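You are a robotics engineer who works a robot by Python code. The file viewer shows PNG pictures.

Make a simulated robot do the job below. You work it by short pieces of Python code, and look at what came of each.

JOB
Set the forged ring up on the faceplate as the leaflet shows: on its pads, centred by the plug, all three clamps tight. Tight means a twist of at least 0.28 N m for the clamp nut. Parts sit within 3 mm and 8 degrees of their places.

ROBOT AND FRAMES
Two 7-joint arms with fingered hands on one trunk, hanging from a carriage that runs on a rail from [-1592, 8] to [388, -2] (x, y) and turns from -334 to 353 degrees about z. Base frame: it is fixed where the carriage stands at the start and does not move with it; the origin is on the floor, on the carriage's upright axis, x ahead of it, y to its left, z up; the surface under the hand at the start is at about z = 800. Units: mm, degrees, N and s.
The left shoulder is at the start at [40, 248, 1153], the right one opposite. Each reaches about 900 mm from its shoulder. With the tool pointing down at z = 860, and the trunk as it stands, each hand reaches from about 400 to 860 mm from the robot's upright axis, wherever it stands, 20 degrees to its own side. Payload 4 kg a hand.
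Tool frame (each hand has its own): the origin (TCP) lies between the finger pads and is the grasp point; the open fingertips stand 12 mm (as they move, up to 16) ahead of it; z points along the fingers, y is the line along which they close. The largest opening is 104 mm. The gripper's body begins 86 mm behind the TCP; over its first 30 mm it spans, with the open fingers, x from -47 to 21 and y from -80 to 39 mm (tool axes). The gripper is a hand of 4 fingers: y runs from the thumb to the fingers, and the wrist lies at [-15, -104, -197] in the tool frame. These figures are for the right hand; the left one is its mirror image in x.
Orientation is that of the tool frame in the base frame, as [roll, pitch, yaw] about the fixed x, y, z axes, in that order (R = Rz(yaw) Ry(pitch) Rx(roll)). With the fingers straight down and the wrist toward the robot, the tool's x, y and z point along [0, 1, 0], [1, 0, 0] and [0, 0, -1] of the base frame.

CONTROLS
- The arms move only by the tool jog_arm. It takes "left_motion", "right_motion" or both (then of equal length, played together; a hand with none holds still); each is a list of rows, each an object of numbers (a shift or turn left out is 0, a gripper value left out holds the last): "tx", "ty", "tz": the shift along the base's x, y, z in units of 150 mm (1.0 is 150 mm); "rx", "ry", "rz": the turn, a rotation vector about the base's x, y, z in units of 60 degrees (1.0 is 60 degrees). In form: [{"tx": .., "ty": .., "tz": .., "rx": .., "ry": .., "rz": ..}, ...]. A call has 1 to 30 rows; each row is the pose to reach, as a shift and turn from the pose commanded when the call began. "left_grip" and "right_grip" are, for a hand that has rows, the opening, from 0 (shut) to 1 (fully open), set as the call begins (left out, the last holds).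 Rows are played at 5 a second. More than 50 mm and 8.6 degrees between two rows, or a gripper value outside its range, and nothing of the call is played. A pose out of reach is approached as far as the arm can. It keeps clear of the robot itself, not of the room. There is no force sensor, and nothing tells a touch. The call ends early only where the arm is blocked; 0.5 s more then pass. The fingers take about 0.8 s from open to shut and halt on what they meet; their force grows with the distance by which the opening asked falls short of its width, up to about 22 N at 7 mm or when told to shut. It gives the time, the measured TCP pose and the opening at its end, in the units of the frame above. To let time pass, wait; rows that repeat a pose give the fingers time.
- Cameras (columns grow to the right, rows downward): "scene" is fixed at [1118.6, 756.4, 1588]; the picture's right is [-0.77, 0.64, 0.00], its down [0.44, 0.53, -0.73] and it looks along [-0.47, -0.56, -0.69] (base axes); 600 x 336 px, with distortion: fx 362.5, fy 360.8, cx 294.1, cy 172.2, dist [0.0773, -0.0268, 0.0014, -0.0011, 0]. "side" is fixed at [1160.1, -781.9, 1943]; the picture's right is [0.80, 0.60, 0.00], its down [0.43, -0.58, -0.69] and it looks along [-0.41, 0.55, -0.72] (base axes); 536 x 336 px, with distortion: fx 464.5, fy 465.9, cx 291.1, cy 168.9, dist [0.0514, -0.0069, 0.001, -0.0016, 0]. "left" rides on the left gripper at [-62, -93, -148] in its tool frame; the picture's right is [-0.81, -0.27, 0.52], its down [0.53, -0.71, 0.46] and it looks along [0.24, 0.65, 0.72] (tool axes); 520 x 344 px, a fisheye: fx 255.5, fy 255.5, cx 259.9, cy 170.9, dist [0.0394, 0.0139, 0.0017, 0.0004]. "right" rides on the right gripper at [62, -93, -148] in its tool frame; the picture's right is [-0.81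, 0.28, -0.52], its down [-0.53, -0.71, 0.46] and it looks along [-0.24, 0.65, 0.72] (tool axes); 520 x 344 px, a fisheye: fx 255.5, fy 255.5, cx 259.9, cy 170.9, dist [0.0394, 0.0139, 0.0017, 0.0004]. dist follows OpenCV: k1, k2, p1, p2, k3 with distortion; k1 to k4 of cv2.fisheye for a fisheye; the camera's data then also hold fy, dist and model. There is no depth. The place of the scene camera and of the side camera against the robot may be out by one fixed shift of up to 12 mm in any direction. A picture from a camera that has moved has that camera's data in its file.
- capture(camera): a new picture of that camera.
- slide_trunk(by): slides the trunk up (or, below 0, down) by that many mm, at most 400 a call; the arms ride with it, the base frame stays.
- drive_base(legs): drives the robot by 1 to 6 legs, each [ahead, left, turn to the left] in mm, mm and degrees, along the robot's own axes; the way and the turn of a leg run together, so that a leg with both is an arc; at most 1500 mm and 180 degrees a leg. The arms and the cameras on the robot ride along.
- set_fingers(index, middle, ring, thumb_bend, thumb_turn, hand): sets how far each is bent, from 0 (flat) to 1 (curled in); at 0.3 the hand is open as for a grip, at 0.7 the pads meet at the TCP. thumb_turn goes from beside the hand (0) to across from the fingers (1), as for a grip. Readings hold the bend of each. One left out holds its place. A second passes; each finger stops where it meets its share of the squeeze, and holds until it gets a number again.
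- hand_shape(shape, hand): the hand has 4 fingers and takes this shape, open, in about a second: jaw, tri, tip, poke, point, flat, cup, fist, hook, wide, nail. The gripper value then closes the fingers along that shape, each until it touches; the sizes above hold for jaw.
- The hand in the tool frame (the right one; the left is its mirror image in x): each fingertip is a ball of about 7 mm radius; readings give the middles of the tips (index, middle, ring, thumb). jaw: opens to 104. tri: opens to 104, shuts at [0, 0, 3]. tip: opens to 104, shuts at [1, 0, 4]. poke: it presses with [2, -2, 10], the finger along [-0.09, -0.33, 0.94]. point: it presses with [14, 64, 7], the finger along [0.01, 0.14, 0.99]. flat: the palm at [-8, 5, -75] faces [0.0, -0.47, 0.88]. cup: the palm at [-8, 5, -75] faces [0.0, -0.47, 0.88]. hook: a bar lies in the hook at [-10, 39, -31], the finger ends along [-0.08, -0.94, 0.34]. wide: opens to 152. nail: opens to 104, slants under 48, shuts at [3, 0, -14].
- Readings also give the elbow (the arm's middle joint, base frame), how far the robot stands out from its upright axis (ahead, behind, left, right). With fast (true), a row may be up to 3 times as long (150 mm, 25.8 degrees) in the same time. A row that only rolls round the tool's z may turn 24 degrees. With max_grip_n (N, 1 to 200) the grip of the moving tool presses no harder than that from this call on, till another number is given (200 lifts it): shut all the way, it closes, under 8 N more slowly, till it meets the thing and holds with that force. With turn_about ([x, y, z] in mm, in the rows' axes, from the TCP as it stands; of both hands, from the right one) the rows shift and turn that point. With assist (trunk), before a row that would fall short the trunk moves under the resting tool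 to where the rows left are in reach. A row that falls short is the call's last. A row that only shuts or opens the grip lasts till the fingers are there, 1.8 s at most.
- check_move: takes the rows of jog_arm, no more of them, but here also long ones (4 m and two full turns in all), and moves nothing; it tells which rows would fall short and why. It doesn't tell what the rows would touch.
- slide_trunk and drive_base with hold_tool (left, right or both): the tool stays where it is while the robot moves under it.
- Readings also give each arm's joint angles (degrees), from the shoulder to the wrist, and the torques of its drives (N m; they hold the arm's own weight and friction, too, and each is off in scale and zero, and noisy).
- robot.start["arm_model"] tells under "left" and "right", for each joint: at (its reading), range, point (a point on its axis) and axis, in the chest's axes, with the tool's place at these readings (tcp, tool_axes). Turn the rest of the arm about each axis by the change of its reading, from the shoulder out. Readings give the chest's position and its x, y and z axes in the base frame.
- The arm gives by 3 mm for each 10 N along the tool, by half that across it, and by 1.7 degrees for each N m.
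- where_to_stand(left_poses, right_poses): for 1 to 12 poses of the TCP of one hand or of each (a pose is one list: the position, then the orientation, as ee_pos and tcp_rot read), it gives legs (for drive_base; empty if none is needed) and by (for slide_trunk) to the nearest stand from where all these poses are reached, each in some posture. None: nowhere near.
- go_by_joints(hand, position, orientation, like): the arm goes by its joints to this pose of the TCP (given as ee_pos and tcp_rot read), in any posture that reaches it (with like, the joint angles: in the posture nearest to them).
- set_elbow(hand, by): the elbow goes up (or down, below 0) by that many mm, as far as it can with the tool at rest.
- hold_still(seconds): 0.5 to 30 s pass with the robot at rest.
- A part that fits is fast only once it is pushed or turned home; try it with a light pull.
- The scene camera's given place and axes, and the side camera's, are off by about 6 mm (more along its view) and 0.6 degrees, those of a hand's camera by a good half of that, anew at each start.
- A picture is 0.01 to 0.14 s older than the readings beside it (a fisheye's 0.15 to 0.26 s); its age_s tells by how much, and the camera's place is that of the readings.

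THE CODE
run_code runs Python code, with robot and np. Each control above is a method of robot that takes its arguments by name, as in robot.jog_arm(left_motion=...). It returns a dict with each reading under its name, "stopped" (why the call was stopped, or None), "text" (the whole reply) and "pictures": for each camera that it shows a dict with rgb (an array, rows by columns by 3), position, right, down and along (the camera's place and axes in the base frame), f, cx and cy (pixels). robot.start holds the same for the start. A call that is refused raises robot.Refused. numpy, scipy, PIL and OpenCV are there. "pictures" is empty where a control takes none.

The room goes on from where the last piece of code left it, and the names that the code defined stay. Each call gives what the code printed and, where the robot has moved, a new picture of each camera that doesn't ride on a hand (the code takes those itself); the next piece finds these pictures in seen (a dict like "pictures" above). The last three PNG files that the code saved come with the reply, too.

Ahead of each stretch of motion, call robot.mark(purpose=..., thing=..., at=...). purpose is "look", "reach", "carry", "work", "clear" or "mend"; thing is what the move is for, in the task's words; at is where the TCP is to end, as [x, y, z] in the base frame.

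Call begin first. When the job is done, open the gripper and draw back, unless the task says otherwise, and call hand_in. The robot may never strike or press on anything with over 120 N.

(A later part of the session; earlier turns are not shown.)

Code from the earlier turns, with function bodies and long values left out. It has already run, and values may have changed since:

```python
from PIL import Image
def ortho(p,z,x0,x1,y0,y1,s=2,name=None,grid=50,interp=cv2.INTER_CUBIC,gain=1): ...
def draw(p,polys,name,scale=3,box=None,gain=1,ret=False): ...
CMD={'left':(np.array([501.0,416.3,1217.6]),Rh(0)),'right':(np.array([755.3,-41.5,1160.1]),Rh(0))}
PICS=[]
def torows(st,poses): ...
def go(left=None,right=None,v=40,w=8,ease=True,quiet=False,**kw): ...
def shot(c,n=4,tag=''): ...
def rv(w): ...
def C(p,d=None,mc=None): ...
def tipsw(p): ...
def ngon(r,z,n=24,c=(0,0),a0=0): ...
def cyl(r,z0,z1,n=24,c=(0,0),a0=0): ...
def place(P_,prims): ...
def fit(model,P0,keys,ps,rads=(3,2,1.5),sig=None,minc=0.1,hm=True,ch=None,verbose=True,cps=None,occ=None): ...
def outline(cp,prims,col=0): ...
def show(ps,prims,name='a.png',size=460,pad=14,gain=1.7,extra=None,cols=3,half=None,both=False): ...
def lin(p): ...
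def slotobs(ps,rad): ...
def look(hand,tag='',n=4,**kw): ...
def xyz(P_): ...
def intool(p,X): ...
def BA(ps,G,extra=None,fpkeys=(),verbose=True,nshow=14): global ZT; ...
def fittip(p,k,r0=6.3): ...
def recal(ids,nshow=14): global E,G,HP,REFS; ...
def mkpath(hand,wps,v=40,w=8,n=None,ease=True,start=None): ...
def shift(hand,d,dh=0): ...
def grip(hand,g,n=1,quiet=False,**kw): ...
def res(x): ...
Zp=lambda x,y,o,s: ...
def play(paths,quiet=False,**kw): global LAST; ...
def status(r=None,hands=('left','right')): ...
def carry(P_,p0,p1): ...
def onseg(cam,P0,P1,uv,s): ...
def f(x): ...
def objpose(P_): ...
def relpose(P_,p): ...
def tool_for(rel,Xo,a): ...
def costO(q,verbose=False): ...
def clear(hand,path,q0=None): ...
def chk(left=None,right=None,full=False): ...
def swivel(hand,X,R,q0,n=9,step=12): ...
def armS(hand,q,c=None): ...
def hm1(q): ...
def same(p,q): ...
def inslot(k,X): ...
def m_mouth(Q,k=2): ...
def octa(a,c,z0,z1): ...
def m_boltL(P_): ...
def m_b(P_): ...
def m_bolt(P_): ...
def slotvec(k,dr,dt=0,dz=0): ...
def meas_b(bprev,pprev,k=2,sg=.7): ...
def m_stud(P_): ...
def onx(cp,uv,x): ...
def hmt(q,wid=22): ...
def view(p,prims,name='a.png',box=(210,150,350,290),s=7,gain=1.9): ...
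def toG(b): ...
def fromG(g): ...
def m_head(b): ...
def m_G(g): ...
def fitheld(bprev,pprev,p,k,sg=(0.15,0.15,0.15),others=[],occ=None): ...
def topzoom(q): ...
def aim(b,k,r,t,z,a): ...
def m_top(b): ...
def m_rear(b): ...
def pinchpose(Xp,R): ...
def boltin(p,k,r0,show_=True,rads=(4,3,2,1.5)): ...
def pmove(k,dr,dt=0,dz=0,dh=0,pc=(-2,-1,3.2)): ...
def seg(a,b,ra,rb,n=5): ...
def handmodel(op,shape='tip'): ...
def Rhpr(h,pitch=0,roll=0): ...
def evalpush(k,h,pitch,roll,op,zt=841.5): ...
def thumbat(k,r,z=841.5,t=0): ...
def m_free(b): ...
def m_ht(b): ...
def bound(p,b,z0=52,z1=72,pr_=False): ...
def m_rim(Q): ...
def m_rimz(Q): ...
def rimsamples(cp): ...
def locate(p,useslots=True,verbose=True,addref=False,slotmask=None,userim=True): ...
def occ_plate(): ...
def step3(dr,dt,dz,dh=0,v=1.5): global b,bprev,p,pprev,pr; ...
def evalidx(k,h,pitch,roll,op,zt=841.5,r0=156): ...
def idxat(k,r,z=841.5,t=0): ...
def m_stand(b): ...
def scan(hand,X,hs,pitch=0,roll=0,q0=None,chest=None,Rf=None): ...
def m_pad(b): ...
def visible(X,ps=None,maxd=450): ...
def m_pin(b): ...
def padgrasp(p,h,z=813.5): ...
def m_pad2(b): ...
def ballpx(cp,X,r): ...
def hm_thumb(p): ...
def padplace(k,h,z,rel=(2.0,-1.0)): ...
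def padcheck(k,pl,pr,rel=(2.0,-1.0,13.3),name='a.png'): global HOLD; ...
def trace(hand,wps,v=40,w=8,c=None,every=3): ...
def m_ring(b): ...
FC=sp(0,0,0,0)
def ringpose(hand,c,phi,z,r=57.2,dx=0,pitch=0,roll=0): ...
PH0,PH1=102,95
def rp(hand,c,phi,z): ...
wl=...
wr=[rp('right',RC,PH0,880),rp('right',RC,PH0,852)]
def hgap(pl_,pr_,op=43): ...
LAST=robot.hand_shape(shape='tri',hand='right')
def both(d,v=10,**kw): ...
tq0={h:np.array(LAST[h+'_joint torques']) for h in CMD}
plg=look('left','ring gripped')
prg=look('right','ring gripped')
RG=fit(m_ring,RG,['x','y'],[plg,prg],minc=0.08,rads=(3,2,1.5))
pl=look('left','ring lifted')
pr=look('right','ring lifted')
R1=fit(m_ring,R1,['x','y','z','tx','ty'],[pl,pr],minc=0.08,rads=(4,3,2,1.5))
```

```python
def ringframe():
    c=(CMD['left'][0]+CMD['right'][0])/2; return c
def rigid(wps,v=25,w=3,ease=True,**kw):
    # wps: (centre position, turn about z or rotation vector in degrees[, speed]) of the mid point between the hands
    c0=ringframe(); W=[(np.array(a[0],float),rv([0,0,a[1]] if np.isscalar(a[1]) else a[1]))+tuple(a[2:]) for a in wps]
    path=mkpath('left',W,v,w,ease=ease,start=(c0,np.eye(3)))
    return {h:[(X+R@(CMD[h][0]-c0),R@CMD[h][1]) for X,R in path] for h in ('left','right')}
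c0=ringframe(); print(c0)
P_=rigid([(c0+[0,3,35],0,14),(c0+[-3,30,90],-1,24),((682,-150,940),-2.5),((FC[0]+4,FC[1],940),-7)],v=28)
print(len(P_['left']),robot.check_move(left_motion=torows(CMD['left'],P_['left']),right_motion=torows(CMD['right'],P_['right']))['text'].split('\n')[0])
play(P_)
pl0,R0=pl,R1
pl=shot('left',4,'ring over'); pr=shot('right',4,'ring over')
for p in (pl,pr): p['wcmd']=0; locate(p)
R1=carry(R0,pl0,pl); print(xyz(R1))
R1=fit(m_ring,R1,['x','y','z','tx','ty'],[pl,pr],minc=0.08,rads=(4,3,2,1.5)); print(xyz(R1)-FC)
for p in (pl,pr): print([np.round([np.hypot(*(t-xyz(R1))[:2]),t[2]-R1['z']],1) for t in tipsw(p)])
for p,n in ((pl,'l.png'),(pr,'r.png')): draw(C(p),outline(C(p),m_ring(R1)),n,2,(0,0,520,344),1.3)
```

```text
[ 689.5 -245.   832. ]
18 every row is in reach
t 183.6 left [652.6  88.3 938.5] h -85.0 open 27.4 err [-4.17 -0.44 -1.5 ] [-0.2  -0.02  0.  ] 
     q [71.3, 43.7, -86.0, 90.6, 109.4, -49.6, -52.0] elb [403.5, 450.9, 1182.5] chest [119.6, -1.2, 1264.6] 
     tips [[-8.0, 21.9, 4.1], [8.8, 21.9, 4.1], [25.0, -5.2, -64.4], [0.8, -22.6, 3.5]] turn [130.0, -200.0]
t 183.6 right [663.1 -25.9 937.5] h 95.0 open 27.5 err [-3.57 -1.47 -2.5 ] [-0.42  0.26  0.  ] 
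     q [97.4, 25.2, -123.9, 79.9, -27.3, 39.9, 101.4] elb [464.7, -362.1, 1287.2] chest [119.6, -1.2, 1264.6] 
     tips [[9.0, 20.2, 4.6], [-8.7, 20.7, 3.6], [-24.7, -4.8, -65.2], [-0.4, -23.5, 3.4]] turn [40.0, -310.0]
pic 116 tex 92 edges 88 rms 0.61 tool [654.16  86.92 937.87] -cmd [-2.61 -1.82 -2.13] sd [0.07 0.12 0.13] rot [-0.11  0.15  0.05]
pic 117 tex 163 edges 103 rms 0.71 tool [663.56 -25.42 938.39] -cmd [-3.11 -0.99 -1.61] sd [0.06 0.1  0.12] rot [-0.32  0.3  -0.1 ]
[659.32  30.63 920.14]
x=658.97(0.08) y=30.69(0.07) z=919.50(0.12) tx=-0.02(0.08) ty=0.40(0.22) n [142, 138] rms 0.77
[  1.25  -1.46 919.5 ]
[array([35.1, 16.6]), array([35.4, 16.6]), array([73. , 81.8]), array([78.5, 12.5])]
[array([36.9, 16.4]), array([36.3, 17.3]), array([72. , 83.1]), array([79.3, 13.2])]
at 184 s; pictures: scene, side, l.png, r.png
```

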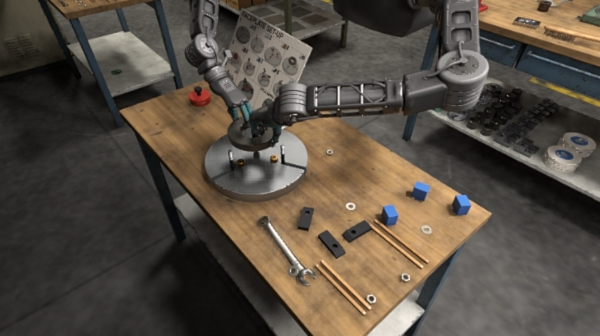

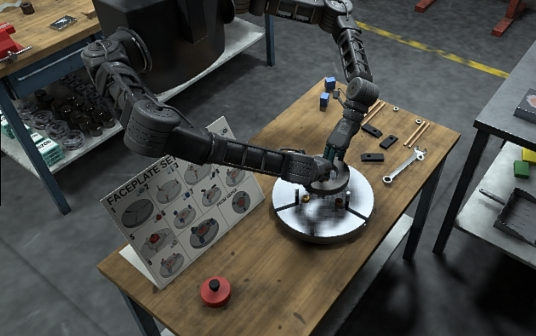

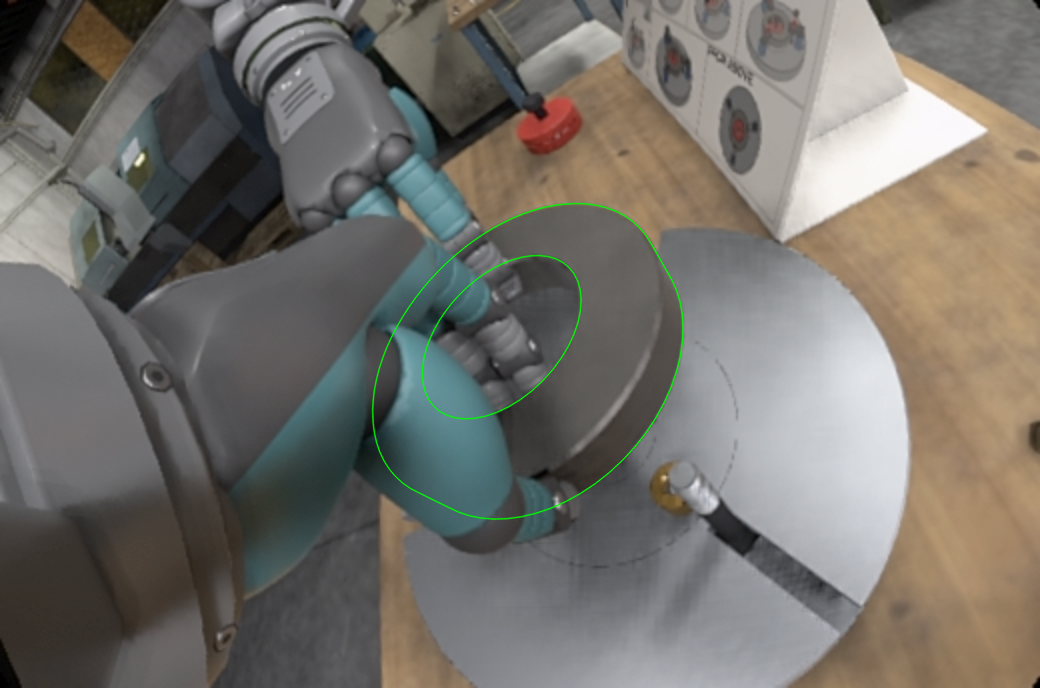

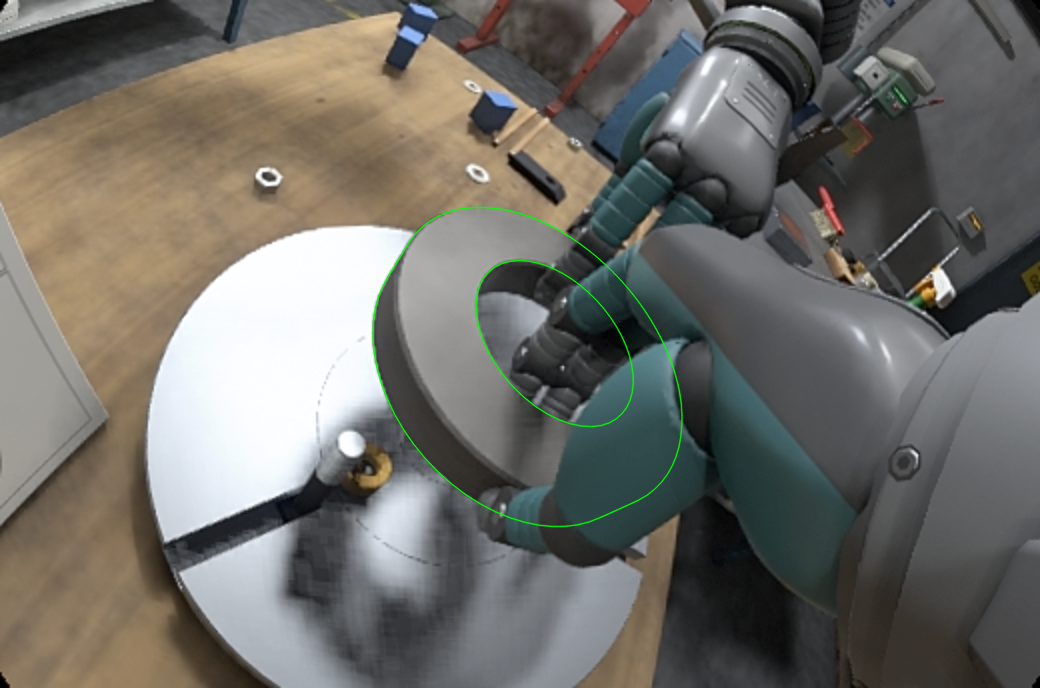

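```python
c0=ringframe()
play(rigid([(c0+[-1.0,1.3,-10],0,8),(c0+[-1.0,1.3,-64.5],0,12)]))
def ringlook(tag,R0,pl0,keys=('x','y','z','tx','ty')):
    pl=shot('left',4,tag); pr=shot('right',4,tag)
    for p in (pl,pr): p['wcmd']=0; locate(p)
    R1=carry(R0,pl0,pl) if pl0 is not None else R0
    R1=fit(m_ring,R1,list(keys),[pl,pr],minc=0.08,rads=(4,3,2,1.5)); print('ring off centre',xyz(R1)-FC)
    for p in (pl,pr): print([np.round([np.hypot(*(t-xyz(R1))[:2]),t[2]-R1['z']],1) for t in tipsw(p)])
    for p,n in ((pl,'l.png'),(pr,'r.png')): draw(C(p),outline(C(p),m_ring(R1)),n,2,(0,0,520,344),1.3)
    return R1,pl,pr
R1,pl,pr=ringlook('ring low',R1,pl)
```

```text
t 185.8 left [653.1  89.2 873.1] h -85.1 open 27.6 err [-2.67 -0.84 -2.4 ] [-0.12  0.19 -0.1 ] 
     q [65.8, 41.0, -87.1, 85.2, 109.4, -46.3, -58.1] elb [404.5, 438.5, 1154.3] chest [118.1, -0.4, 1262.4] 
     tips [[-8.0, 21.9, 4.1], [8.7, 21.4, 4.0], [24.4, -3.3, -65.2], [0.8, -22.6, 3.5]] turn [130.0, -20.0]
t 185.8 right [663.3 -24.1 873.5] h 95.0 open 27.0 err [-2.37 -0.97 -2.  ] [-0.42  0.26  0.  ] 
     q [89.4, 22.8, -123.1, 74.1, -27.6, 38.1, 96.5] elb [470.1, -353.1, 1244.0] chest [118.1, -0.4, 1262.4] 
     tips [[9.0, 20.2, 4.6], [-8.7, 20.7, 3.6], [-24.7, -4.8, -65.2], [-0.4, -23.5, 3.4]] turn [40.0, -350.0]
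pic 118 tex 78 edges 103 rms 0.61 tool [653.17  89.27 873.6 ] -cmd [-2.6  -0.77 -1.9 ] sd [0.05 0.09 0.1 ] rot [-0.07  0.19 -0.03]
pic 119 tex 145 edges 133 rms 0.66 tool [662.71 -23.21 874.11] -cmd [-2.96 -0.08 -1.39] sd [0.05 0.08 0.08] rot [-0.26  0.29 -0.07]
x=657.98(0.07) y=32.96(0.07) z=854.88(0.13) tx=-0.11(0.08) ty=0.78(0.22) n [132, 154] rms 0.74
ring off centre [  0.26   0.8  854.88]
[array([35.2, 17. ]), array([35.9, 17. ]), array([71.1, 83.1]), array([78.6, 12.9])]
[array([37. , 16.7]), array([36.4, 17.7]), array([72.1, 83.5]), array([79.4, 13.5])]
at 186 s; pictures: scene, side, l.png, r.png
```

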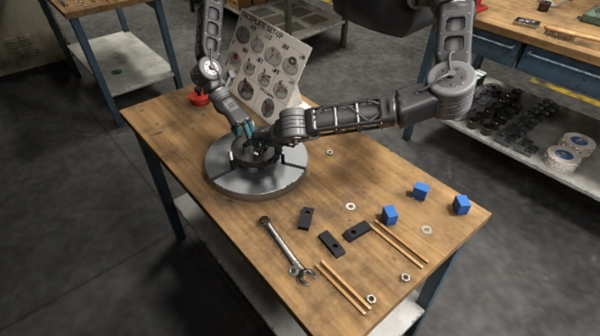

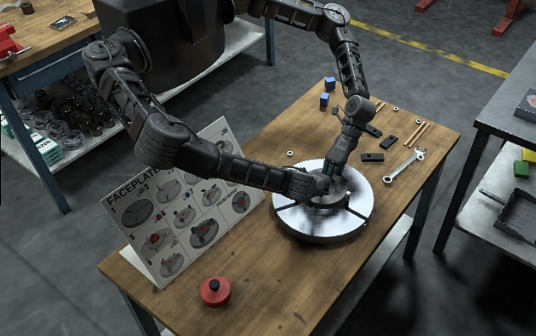

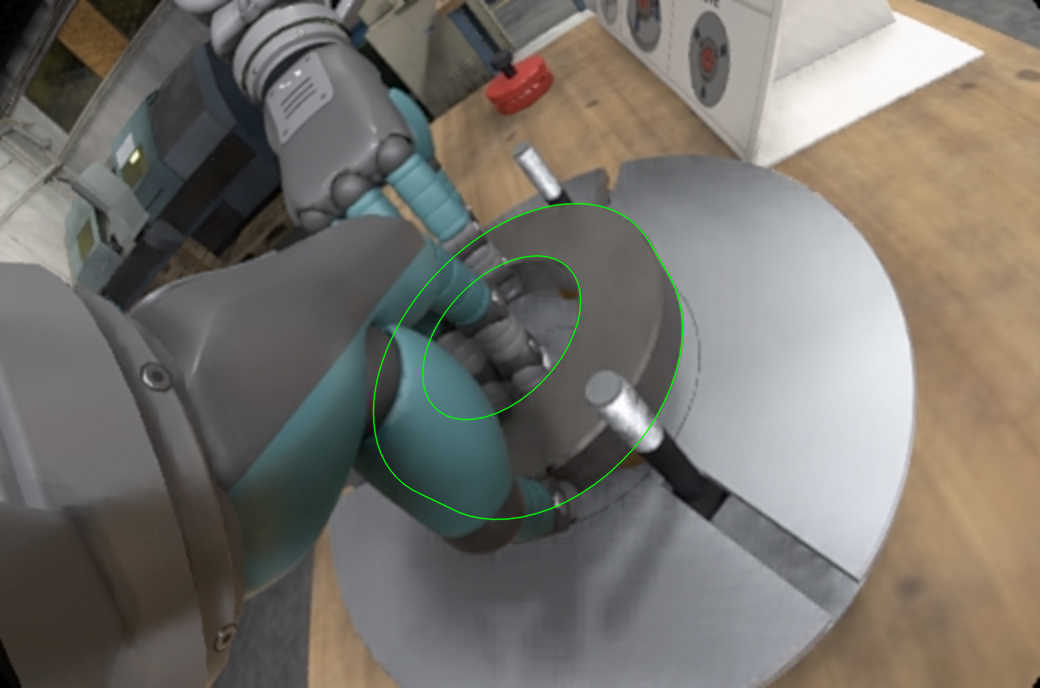

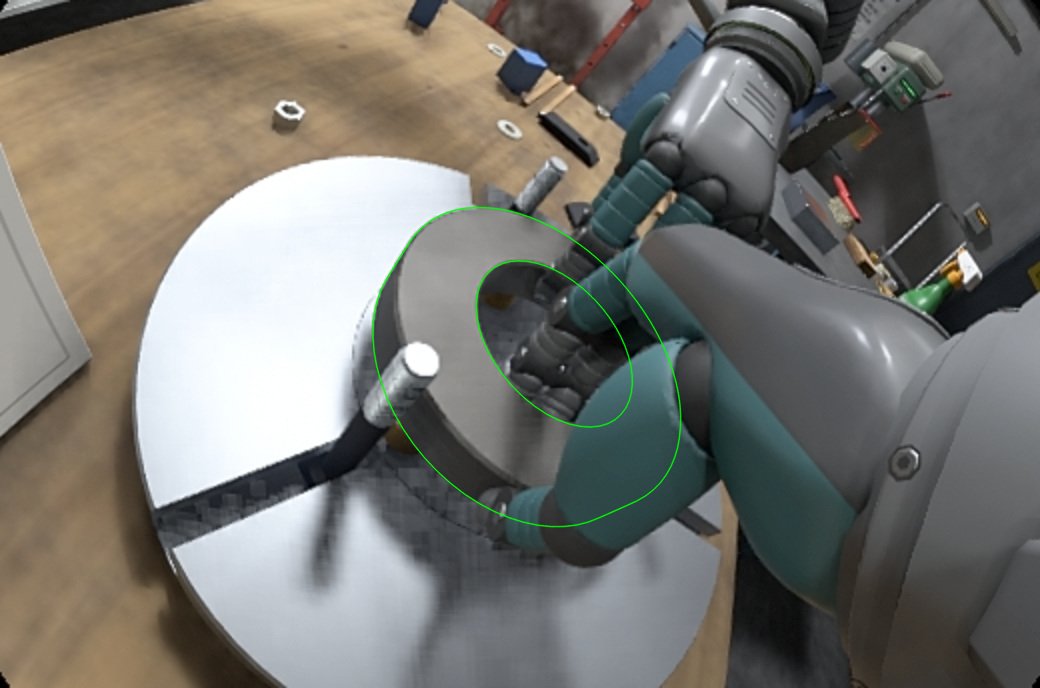

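```python
c0=ringframe()
play(rigid([(c0+[-0.2,-0.8,-3.9],0,1.6),(c0+[-2.7,-0.8,-6.3],0,1.4)],v=1.5))
R1,pl,pr=ringlook('ring down',R1,pl)
print({h:np.array(LAST[h+'_joint torques']) for h in CMD})
```

```text
t 187.7 left [650.7  88.5 869.2] h -85.0 open 27.6 err [-2.37 -0.74  0.  ] [-0.12  0.19  0.  ] 
     q [65.2, 41.0, -87.1, 85.4, 108.9, -45.7, -58.0] elb [400.1, 437.3, 1155.1] chest [118.5, -0.5, 1262.4] 
     tips [[-8.0, 21.9, 4.1], [9.6, 21.3, 4.0], [24.4, -3.3, -65.2], [0.4, -23.1, 2.9]] turn [130.0, -20.0]
t 187.7 right [661.3 -24.7 868.3] h 95.0 open 26.7 err [-1.67 -0.77 -0.9 ] [-0.32  0.17  0.  ] 
     q [88.9, 22.9, -123.2, 74.3, -27.7, 37.6, 96.2] elb [467.7, -351.0, 1238.2] chest [118.5, -0.5, 1262.4] 
     tips [[9.0, 20.2, 4.6], [-8.7, 20.7, 3.6], [-24.7, -4.8, -65.2], [-0.5, -23.7, 3.2]] turn [220.0, -350.0]
pic 120 tex 77 edges 104 rms 0.66 tool [650.49  88.28 868.93] -cmd [-2.58 -0.96 -0.27] sd [0.05 0.09 0.11] rot [-0.    0.26 -0.02]
pic 121 tex 143 edges 130 rms 0.63 tool [661.18 -23.85 869.33] -cmd [-1.79  0.08  0.13] sd [0.05 0.08 0.08] rot [-0.23  0.2  -0.13]
x=655.93(0.07) y=32.22(0.07) z=850.20(0.13) tx=0.08(0.09) ty=1.09(0.22) n [133, 152] rms 0.77
ring off centre [ -1.79   0.07 850.2 ]
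[array([35.2, 17. ]), array([35.9, 16.9]), array([70.6, 83.1]), array([79. , 13.4])]
[array([36.8, 16.6]), array([36.5, 17.6]), array([72.3, 83.4]), array([79.6, 13.5])]
{'left': array([21.84,  2.71, 11.96,  2.83,  0.74,  0.72,  0.28]), 'right': array([34.98,  1.51,  8.79, -2.99,  1.05,  0.13,  0.13])}
at 188 s; pictures: scene, side, l.png, r.png
```

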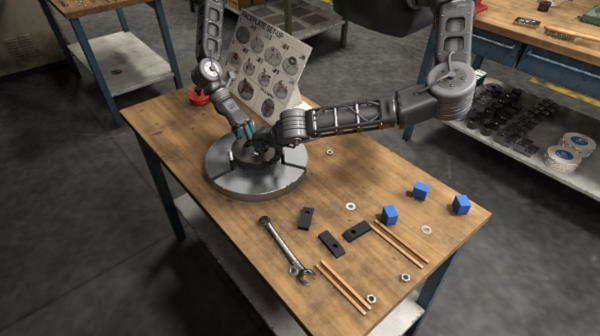

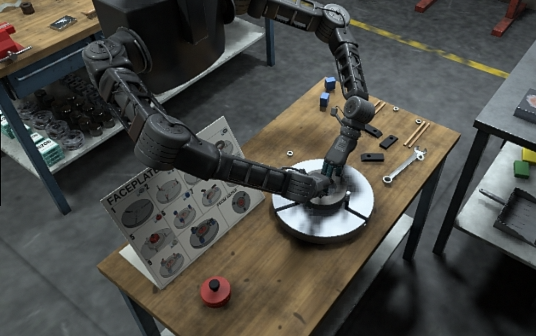

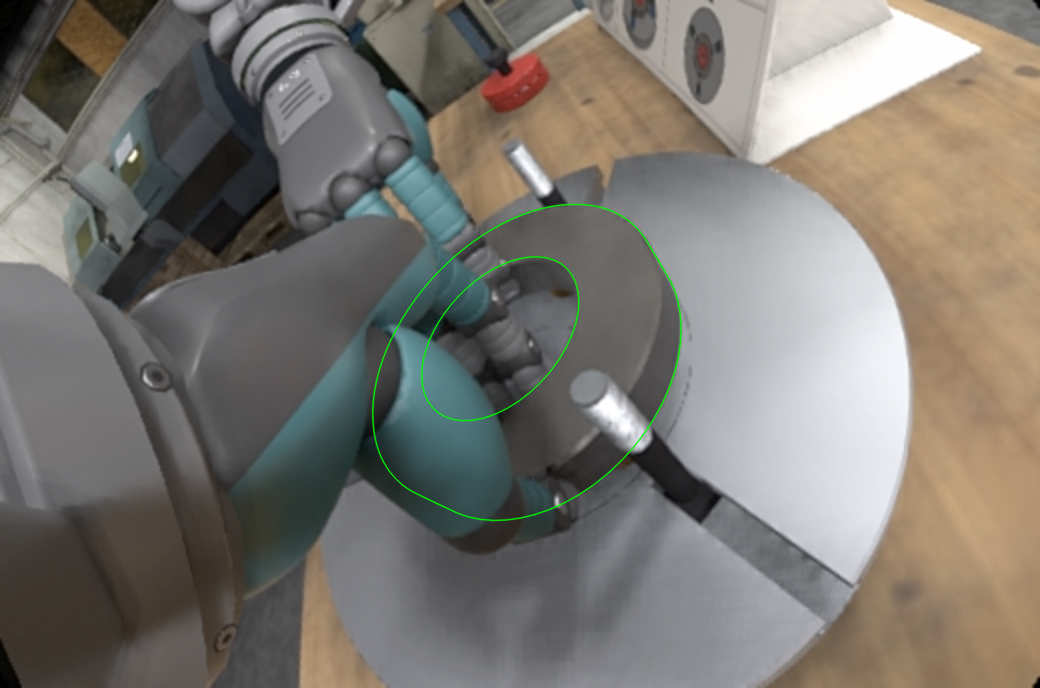

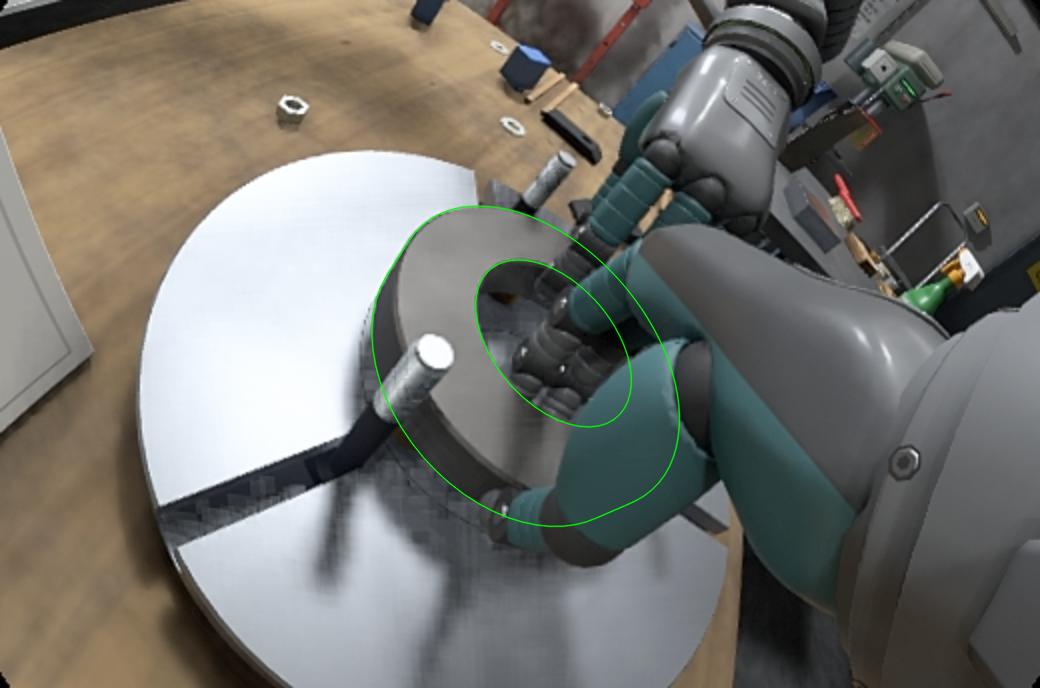

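```python
Rx=fit(m_ring,dict(R1,tx=0,ty=0),['x','y','z'],[pl,pr],minc=0.08,rads=(2,1.5)); print(xyz(Rx)-FC)
c0=ringframe()
play(rigid([(c0+[1.5,0,-0.3],0,1.0)],v=1.0))
R1,pl,pr=ringlook('ring down2',R1,pl)
Rx=fit(m_ring,dict(R1,tx=0,ty=0),['x','y','z'],[pl,pr],minc=0.08,rads=(2,1.5)); print(xyz(Rx)-FC)
print({h:np.array(LAST[h+'_joint torques']) for h in CMD})
```

```text
x=656.18(0.04) y=32.23(0.07) z=850.87(0.07) n [134, 151] rms 0.81
[ -1.53   0.07 850.87]
t 188.8 left [651.2  88.7 869.2] h -85.0 open 27.7 err [-3.37 -0.54  0.3 ] [-0.22  0.18  0.  ] 
     q [65.2, 40.9, -87.0, 85.2, 109.1, -45.8, -58.2] elb [400.1, 437.3, 1155.1] chest [118.3, -0.5, 1262.3] 
     tips [[-8.0, 21.9, 4.1], [9.6, 21.3, 4.0], [24.4, -3.3, -65.2], [0.7, -23.0, 2.4]] turn [130.0, -20.0]
t 188.8 right [661.6 -24.9 868.3] h 95.0 open 26.7 err [-2.87 -0.97 -0.6 ] [-0.33  0.27  0.  ] 
     q [88.8, 22.9, -123.1, 74.0, -27.7, 37.8, 96.1] elb [468.6, -351.3, 1237.6] chest [118.3, -0.5, 1262.3] 
     tips [[9.0, 20.2, 4.6], [-8.7, 20.7, 3.6], [-24.7, -4.8, -65.2], [-0.5, -23.7, 3.2]] turn [230.0, -350.0]
pic 122 tex 77 edges 104 rms 0.69 tool [650.78  88.44 868.89] -cmd [-3.78 -0.8  -0.01] sd [0.05 0.09 0.11] rot [-0.08  0.32 -0.08]
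pic 123 tex 141 edges 129 rms 0.64 tool [661.36 -24.01 869.33] -cmd [-3.11 -0.09  0.43] sd [0.05 0.08 0.08] rot [-0.18  0.27 -0.09]
x=656.05(0.07) y=32.20(0.07) z=850.16(0.13) tx=0.04(0.09) ty=1.17(0.20) n [136, 148] rms 0.76
ring off centre [ -1.67   0.05 850.16]
[array([35.3, 17. ]), array([36.1, 16.9]), array([70.9, 83.1]), array([79.1, 13.9])]
[array([36.9, 16.7]), array([36.7, 17.6]), array([72.5, 83.4]), array([79.7, 13.6])]
x=656.33(0.05) y=32.24(0.07) z=850.83(0.07) n [132, 153] rms 0.84
[ -1.39   0.08 850.83]
{'left': array([22.34,  4.07, 11.9 ,  1.42,  0.42,  0.78,  0.25]), 'right': array([35.01,  2.5 ,  7.94, -4.16,  0.71, -0.06,  0.02])}
at 189 s; pictures: scene, side, l.png, r.png
```

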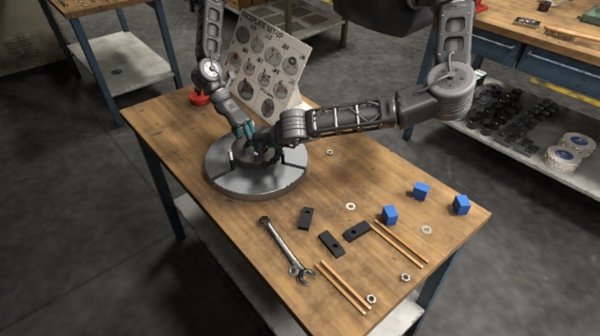

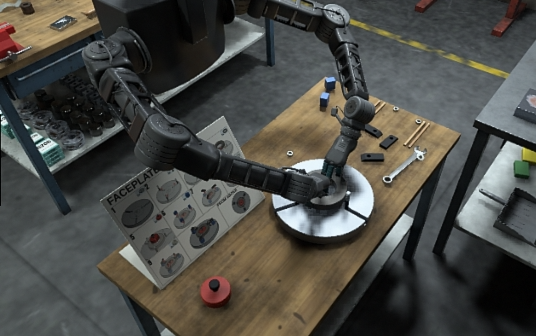

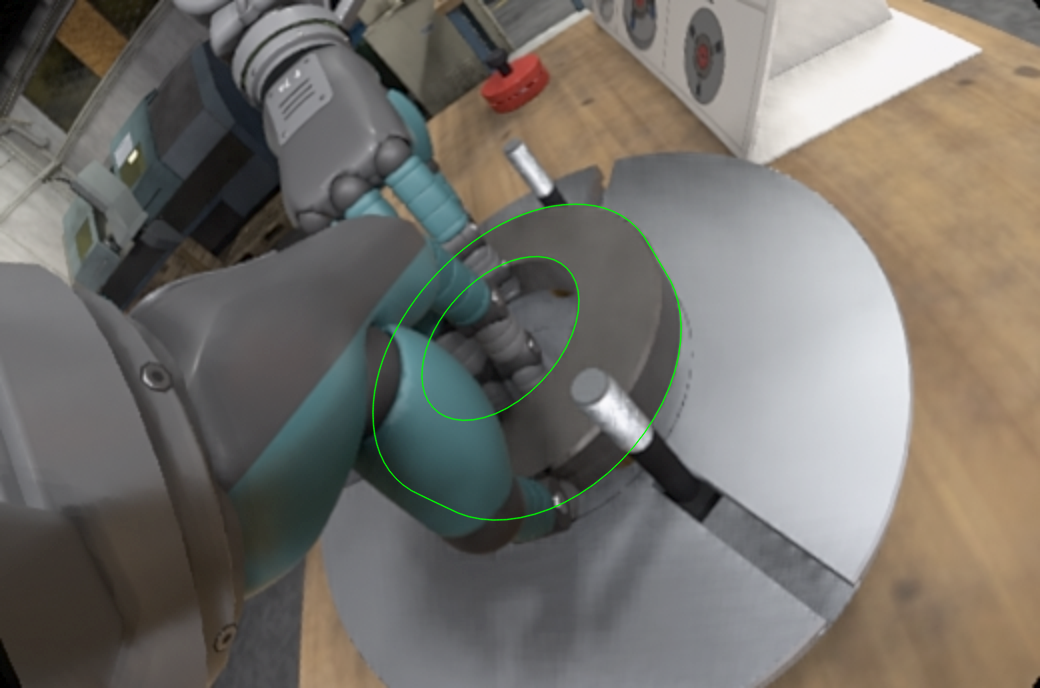

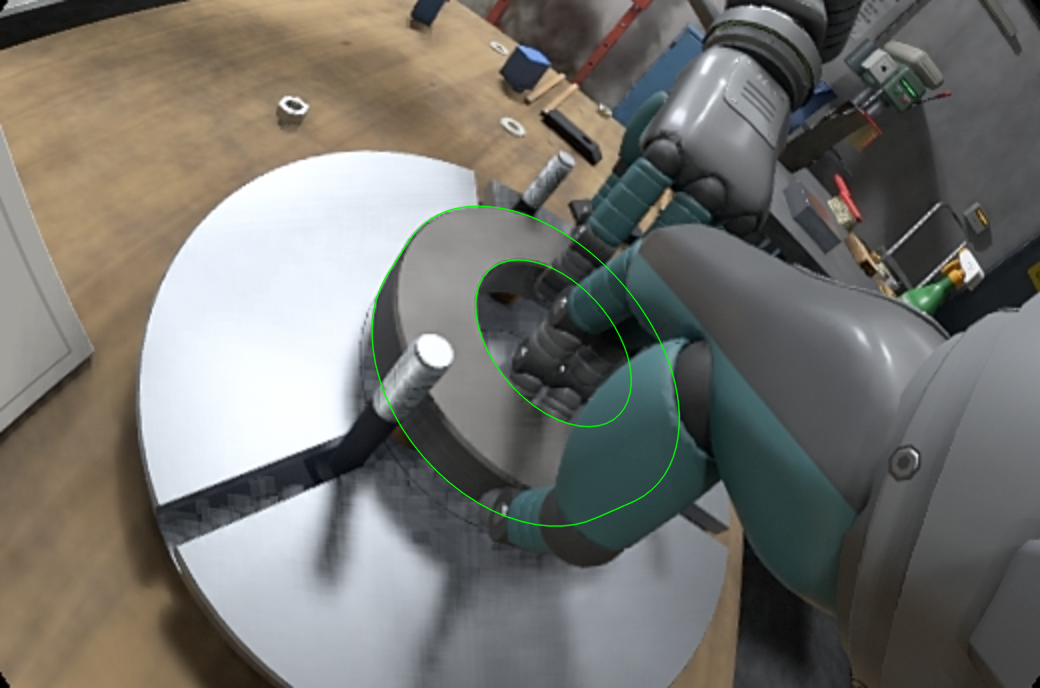

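```python
def m_plug(b):
    return place(b,[(np.r_[ngon(b['R0'],0,48),cyl(b['R'],b['H0'],b['H']-0.7,48),ngon(b['R']-0.7,b['H'],48)],'hull'),
                    (np.r_[ngon(b['Rk']-1,b['Hk0'],32),cyl(b['Rk'],b['Hk0']+1,b['Hk']-1.2,32),ngon(b['Rk']-1.2,b['Hk'],32)],'hull'),(cyl(b['Rs'],b['H'],b['Hk0'],24),'hull')])
PL=dict(x=609.4,y=-403.5,z=800,R0=36.5,H0=11,R=39.6,H=28,Rk=13,Hk0=44,Hk=56,Rs=7)
ps=[PICS[i] for i in (108,109,110,111,114,115)]
PL=fit(m_plug,PL,['x','y','R0','H0','R','H','Rk','Hk0','Hk','Rs'],ps,hm=False,minc=0.08,rads=(5,4,3,2,1.5))
show(ps[:4],m_plug(PL),'a.png',size=380,cols=4,both=True)
```

```text
x=611.44(0.05) y=-405.70(0.03) R0=37.26(0.13) H0=8.60(1.06) R=38.53(0.04) H=30.45(0.11) Rk=13.01(0.18) Hk0=46.60(0.58) Hk=59.71(0.18) Rs=7.00(15.00) n [98, 109, 107, 136, 104, 122] rms 0.91
at 189 s; pictures: a.png
```

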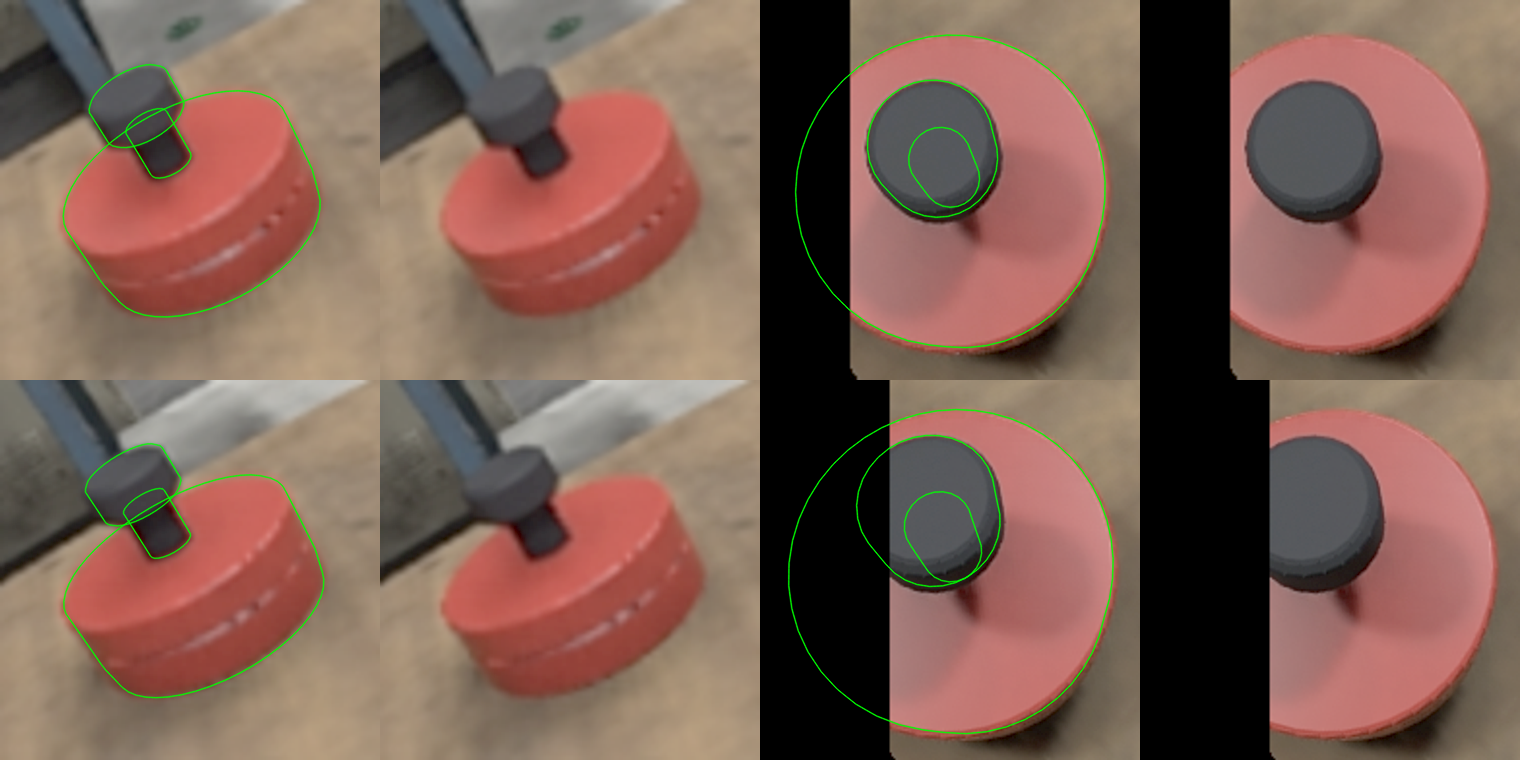

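```python
c0=ringframe()
play(rigid([(c0+[0.9,0,0.9],0,1.0)],v=1.0))
R1,pl,pr=ringlook('ring down3',R1,pl)
Rx=fit(m_ring,dict(R1,tx=0,ty=0),['x','y','z'],[pl,pr],minc=0.08,rads=(2,1.5)); print(xyz(Rx)-FC)
print({h:np.array(LAST[h+'_joint torques']) for h in CMD})
```

```text
t 189.9 left [652.7  87.4 868.7] h -85.0 open 27.6 err [-2.77 -1.84 -1.1 ] [-0.12  0.19  0.  ] 
     q [65.2, 40.8, -86.9, 84.9, 109.1, -45.9, -58.3] elb [402.4, 437.1, 1150.9] chest [118.2, -0.5, 1262.3] 
     tips [[-8.0, 21.9, 4.1], [9.6, 21.3, 4.0], [24.4, -3.3, -65.2], [0.7, -23.0, 2.4]] turn [130.0, -20.0]
t 189.9 right [662.8 -23.8 868.4] h 95.0 open 27.3 err [-2.57  0.13 -1.4 ] [-0.42  0.26  0.  ] 
     q [88.8, 22.7, -123.1, 73.6, -27.6, 38.1, 96.2] elb [470.8, -348.9, 1239.5] chest [118.2, -0.5, 1262.3] 
     tips [[9.0, 20.2, 4.6], [-8.7, 20.7, 3.6], [-24.7, -4.8, -65.2], [-0.5, -23.7, 3.2]] turn [40.0, -110.0]
pic 124 tex 78 edges 107 rms 0.60 tool [652.11  88.31 869.06] -cmd [-3.36 -0.94 -0.74] sd [0.05 0.09 0.1 ] rot [-0.04  0.3  -0.04]
pic 125 tex 143 edges 129 rms 0.65 tool [662.23 -23.9  869.41] -cmd [-3.14  0.03 -0.39] sd [0.05 0.08 0.08] rot [-0.28  0.31 -0.1 ]
x=657.27(0.07) y=32.06(0.07) z=850.18(0.13) tx=-0.03(0.09) ty=1.17(0.21) n [132, 148] rms 0.75
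ring off centre [ -0.45  -0.1  850.18]
[array([35.3, 17.1]), array([36.1, 17.1]), array([70.9, 83.2]), array([79.1, 14.1])]
[array([36.7, 16.7]), array([36.3, 17.7]), array([72. , 83.5]), array([79.4, 13.7])]
x=657.53(0.04) y=32.07(0.07) z=850.85(0.06) n [133, 150] rms 0.79
[ -0.19  -0.09 850.85]
{'left': array([22.07,  3.05, 11.97,  2.31,  0.6 ,  0.77,  0.26]), 'right': array([36.4 ,  1.83,  8.84, -4.13,  1.19,  0.02,  0.01])}
at 190 s; pictures: scene, side, l.png, r.png
```

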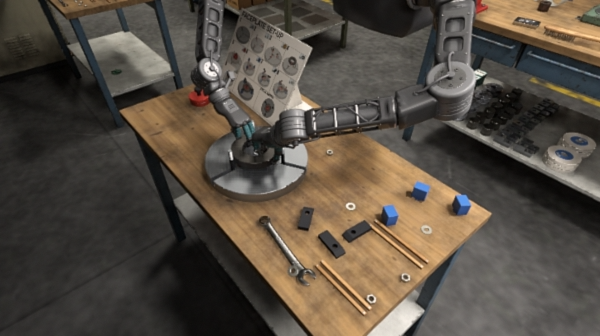

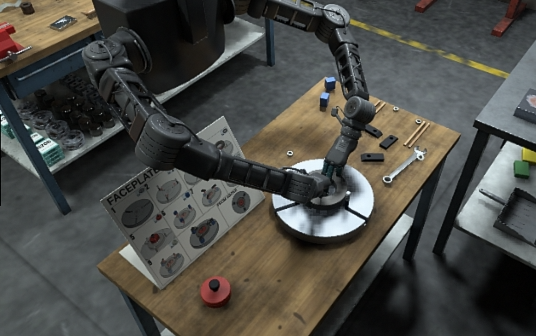

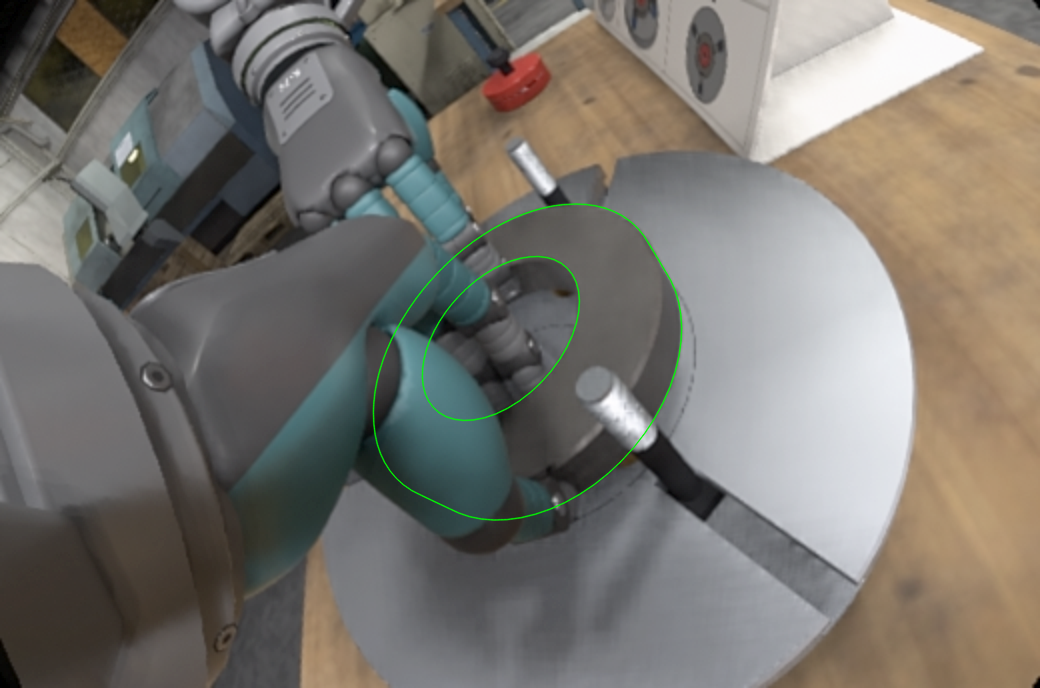

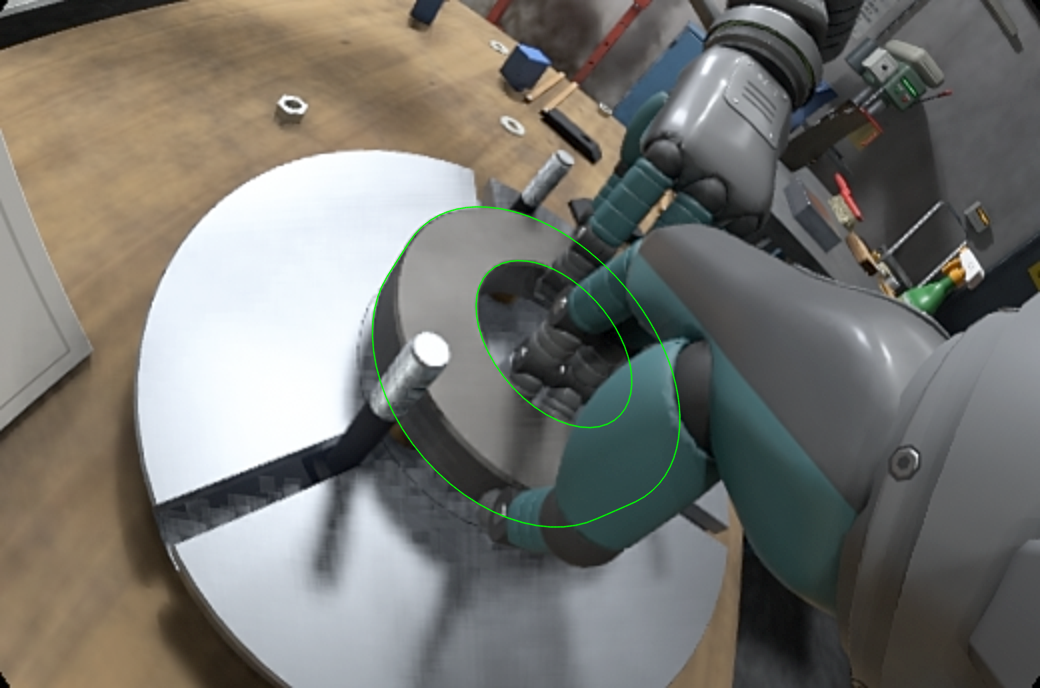

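```python
c0=ringframe()
play(rigid([(c0+[0,0,-1.3],0,1.3),(c0+[-1.4,0,-3.2],0,1.3)],v=1.3,ease=False),quiet=True)
robot.mark(purpose='clear',thing='forged ring',at=[float(v) for v in CMD['right'][0]+[0,0,70]])
play({h:[CMD[h]] for h in ('left','right')},left_grip=0.42,right_grip=0.42)
R1,pl,pr=ringlook('ring released',dict(Rx),None,keys=('x','y','z'))
sc=shot('scene',4); sd=shot('side',4)
ims=[ortho(C(p),845,300,560,400,600,2.5,None,gain=1.4) for p in (sc,sd,PICS[117])]
Image.fromarray(np.hstack(ims)).save('o.png')
```

```text
t 192.2 left [653.2  89.5 866.4] h -85.1 open 44.4 err [-0.87  0.26 -0.2 ] [-0.2  -0.02 -0.1 ] 
     q [64.6, 40.8, -86.7, 84.7, 109.1, -45.7, -58.8] elb [402.0, 432.7, 1153.6] chest [120.6, -0.8, 1262.9] 
     tips [[-7.8, 29.7, 4.2], [7.9, 29.2, 4.0], [25.0, -6.3, -55.5], [-0.1, -29.7, 2.2]] turn [130.0, -20.0]
t 192.2 right [664.1 -24.7 866.5] h 94.9 open 43.2 err [ 0.13 -0.77 -0.1 ] [ 0.   0.  -0.1] 
     q [88.2, 22.9, -122.8, 73.5, -27.7, 37.8, 95.6] elb [467.8, -352.7, 1236.6] chest [120.6, -0.8, 1262.9] 
     tips [[9.5, 28.3, 3.9], [-8.6, 28.7, 3.2], [-25.3, -7.6, -55.8], [0.6, -30.0, 3.3]] turn [230.0, -350.0]
pic 126 tex 75 edges 102 rms 0.61 tool [653.28  89.02 865.9 ] -cmd [-0.79 -0.23 -0.7 ] sd [0.05 0.09 0.1 ] rot [-0.13  0.18 -0.01]
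pic 127 tex 138 edges 130 rms 0.64 tool [664.24 -24.45 866.81] -cmd [ 0.27 -0.52  0.21] sd [0.05 0.08 0.08] rot [-0.01  0.04 -0.14]
x=657.91(0.05) y=32.28(0.07) z=850.78(0.07) n [140, 156] rms 0.90
ring off centre [  0.19   0.13 850.78]
[array([28. , 14.1]), array([28.7, 14.2]), array([73.7, 69.5]), array([86.2,  9.8])]
[array([29.6, 15.1]), array([29.9, 15.8]), array([75.4, 70.7]), array([86.6,  9.6])]
at 192 s; pictures: scene, side, l.png, r.png, o.png
```

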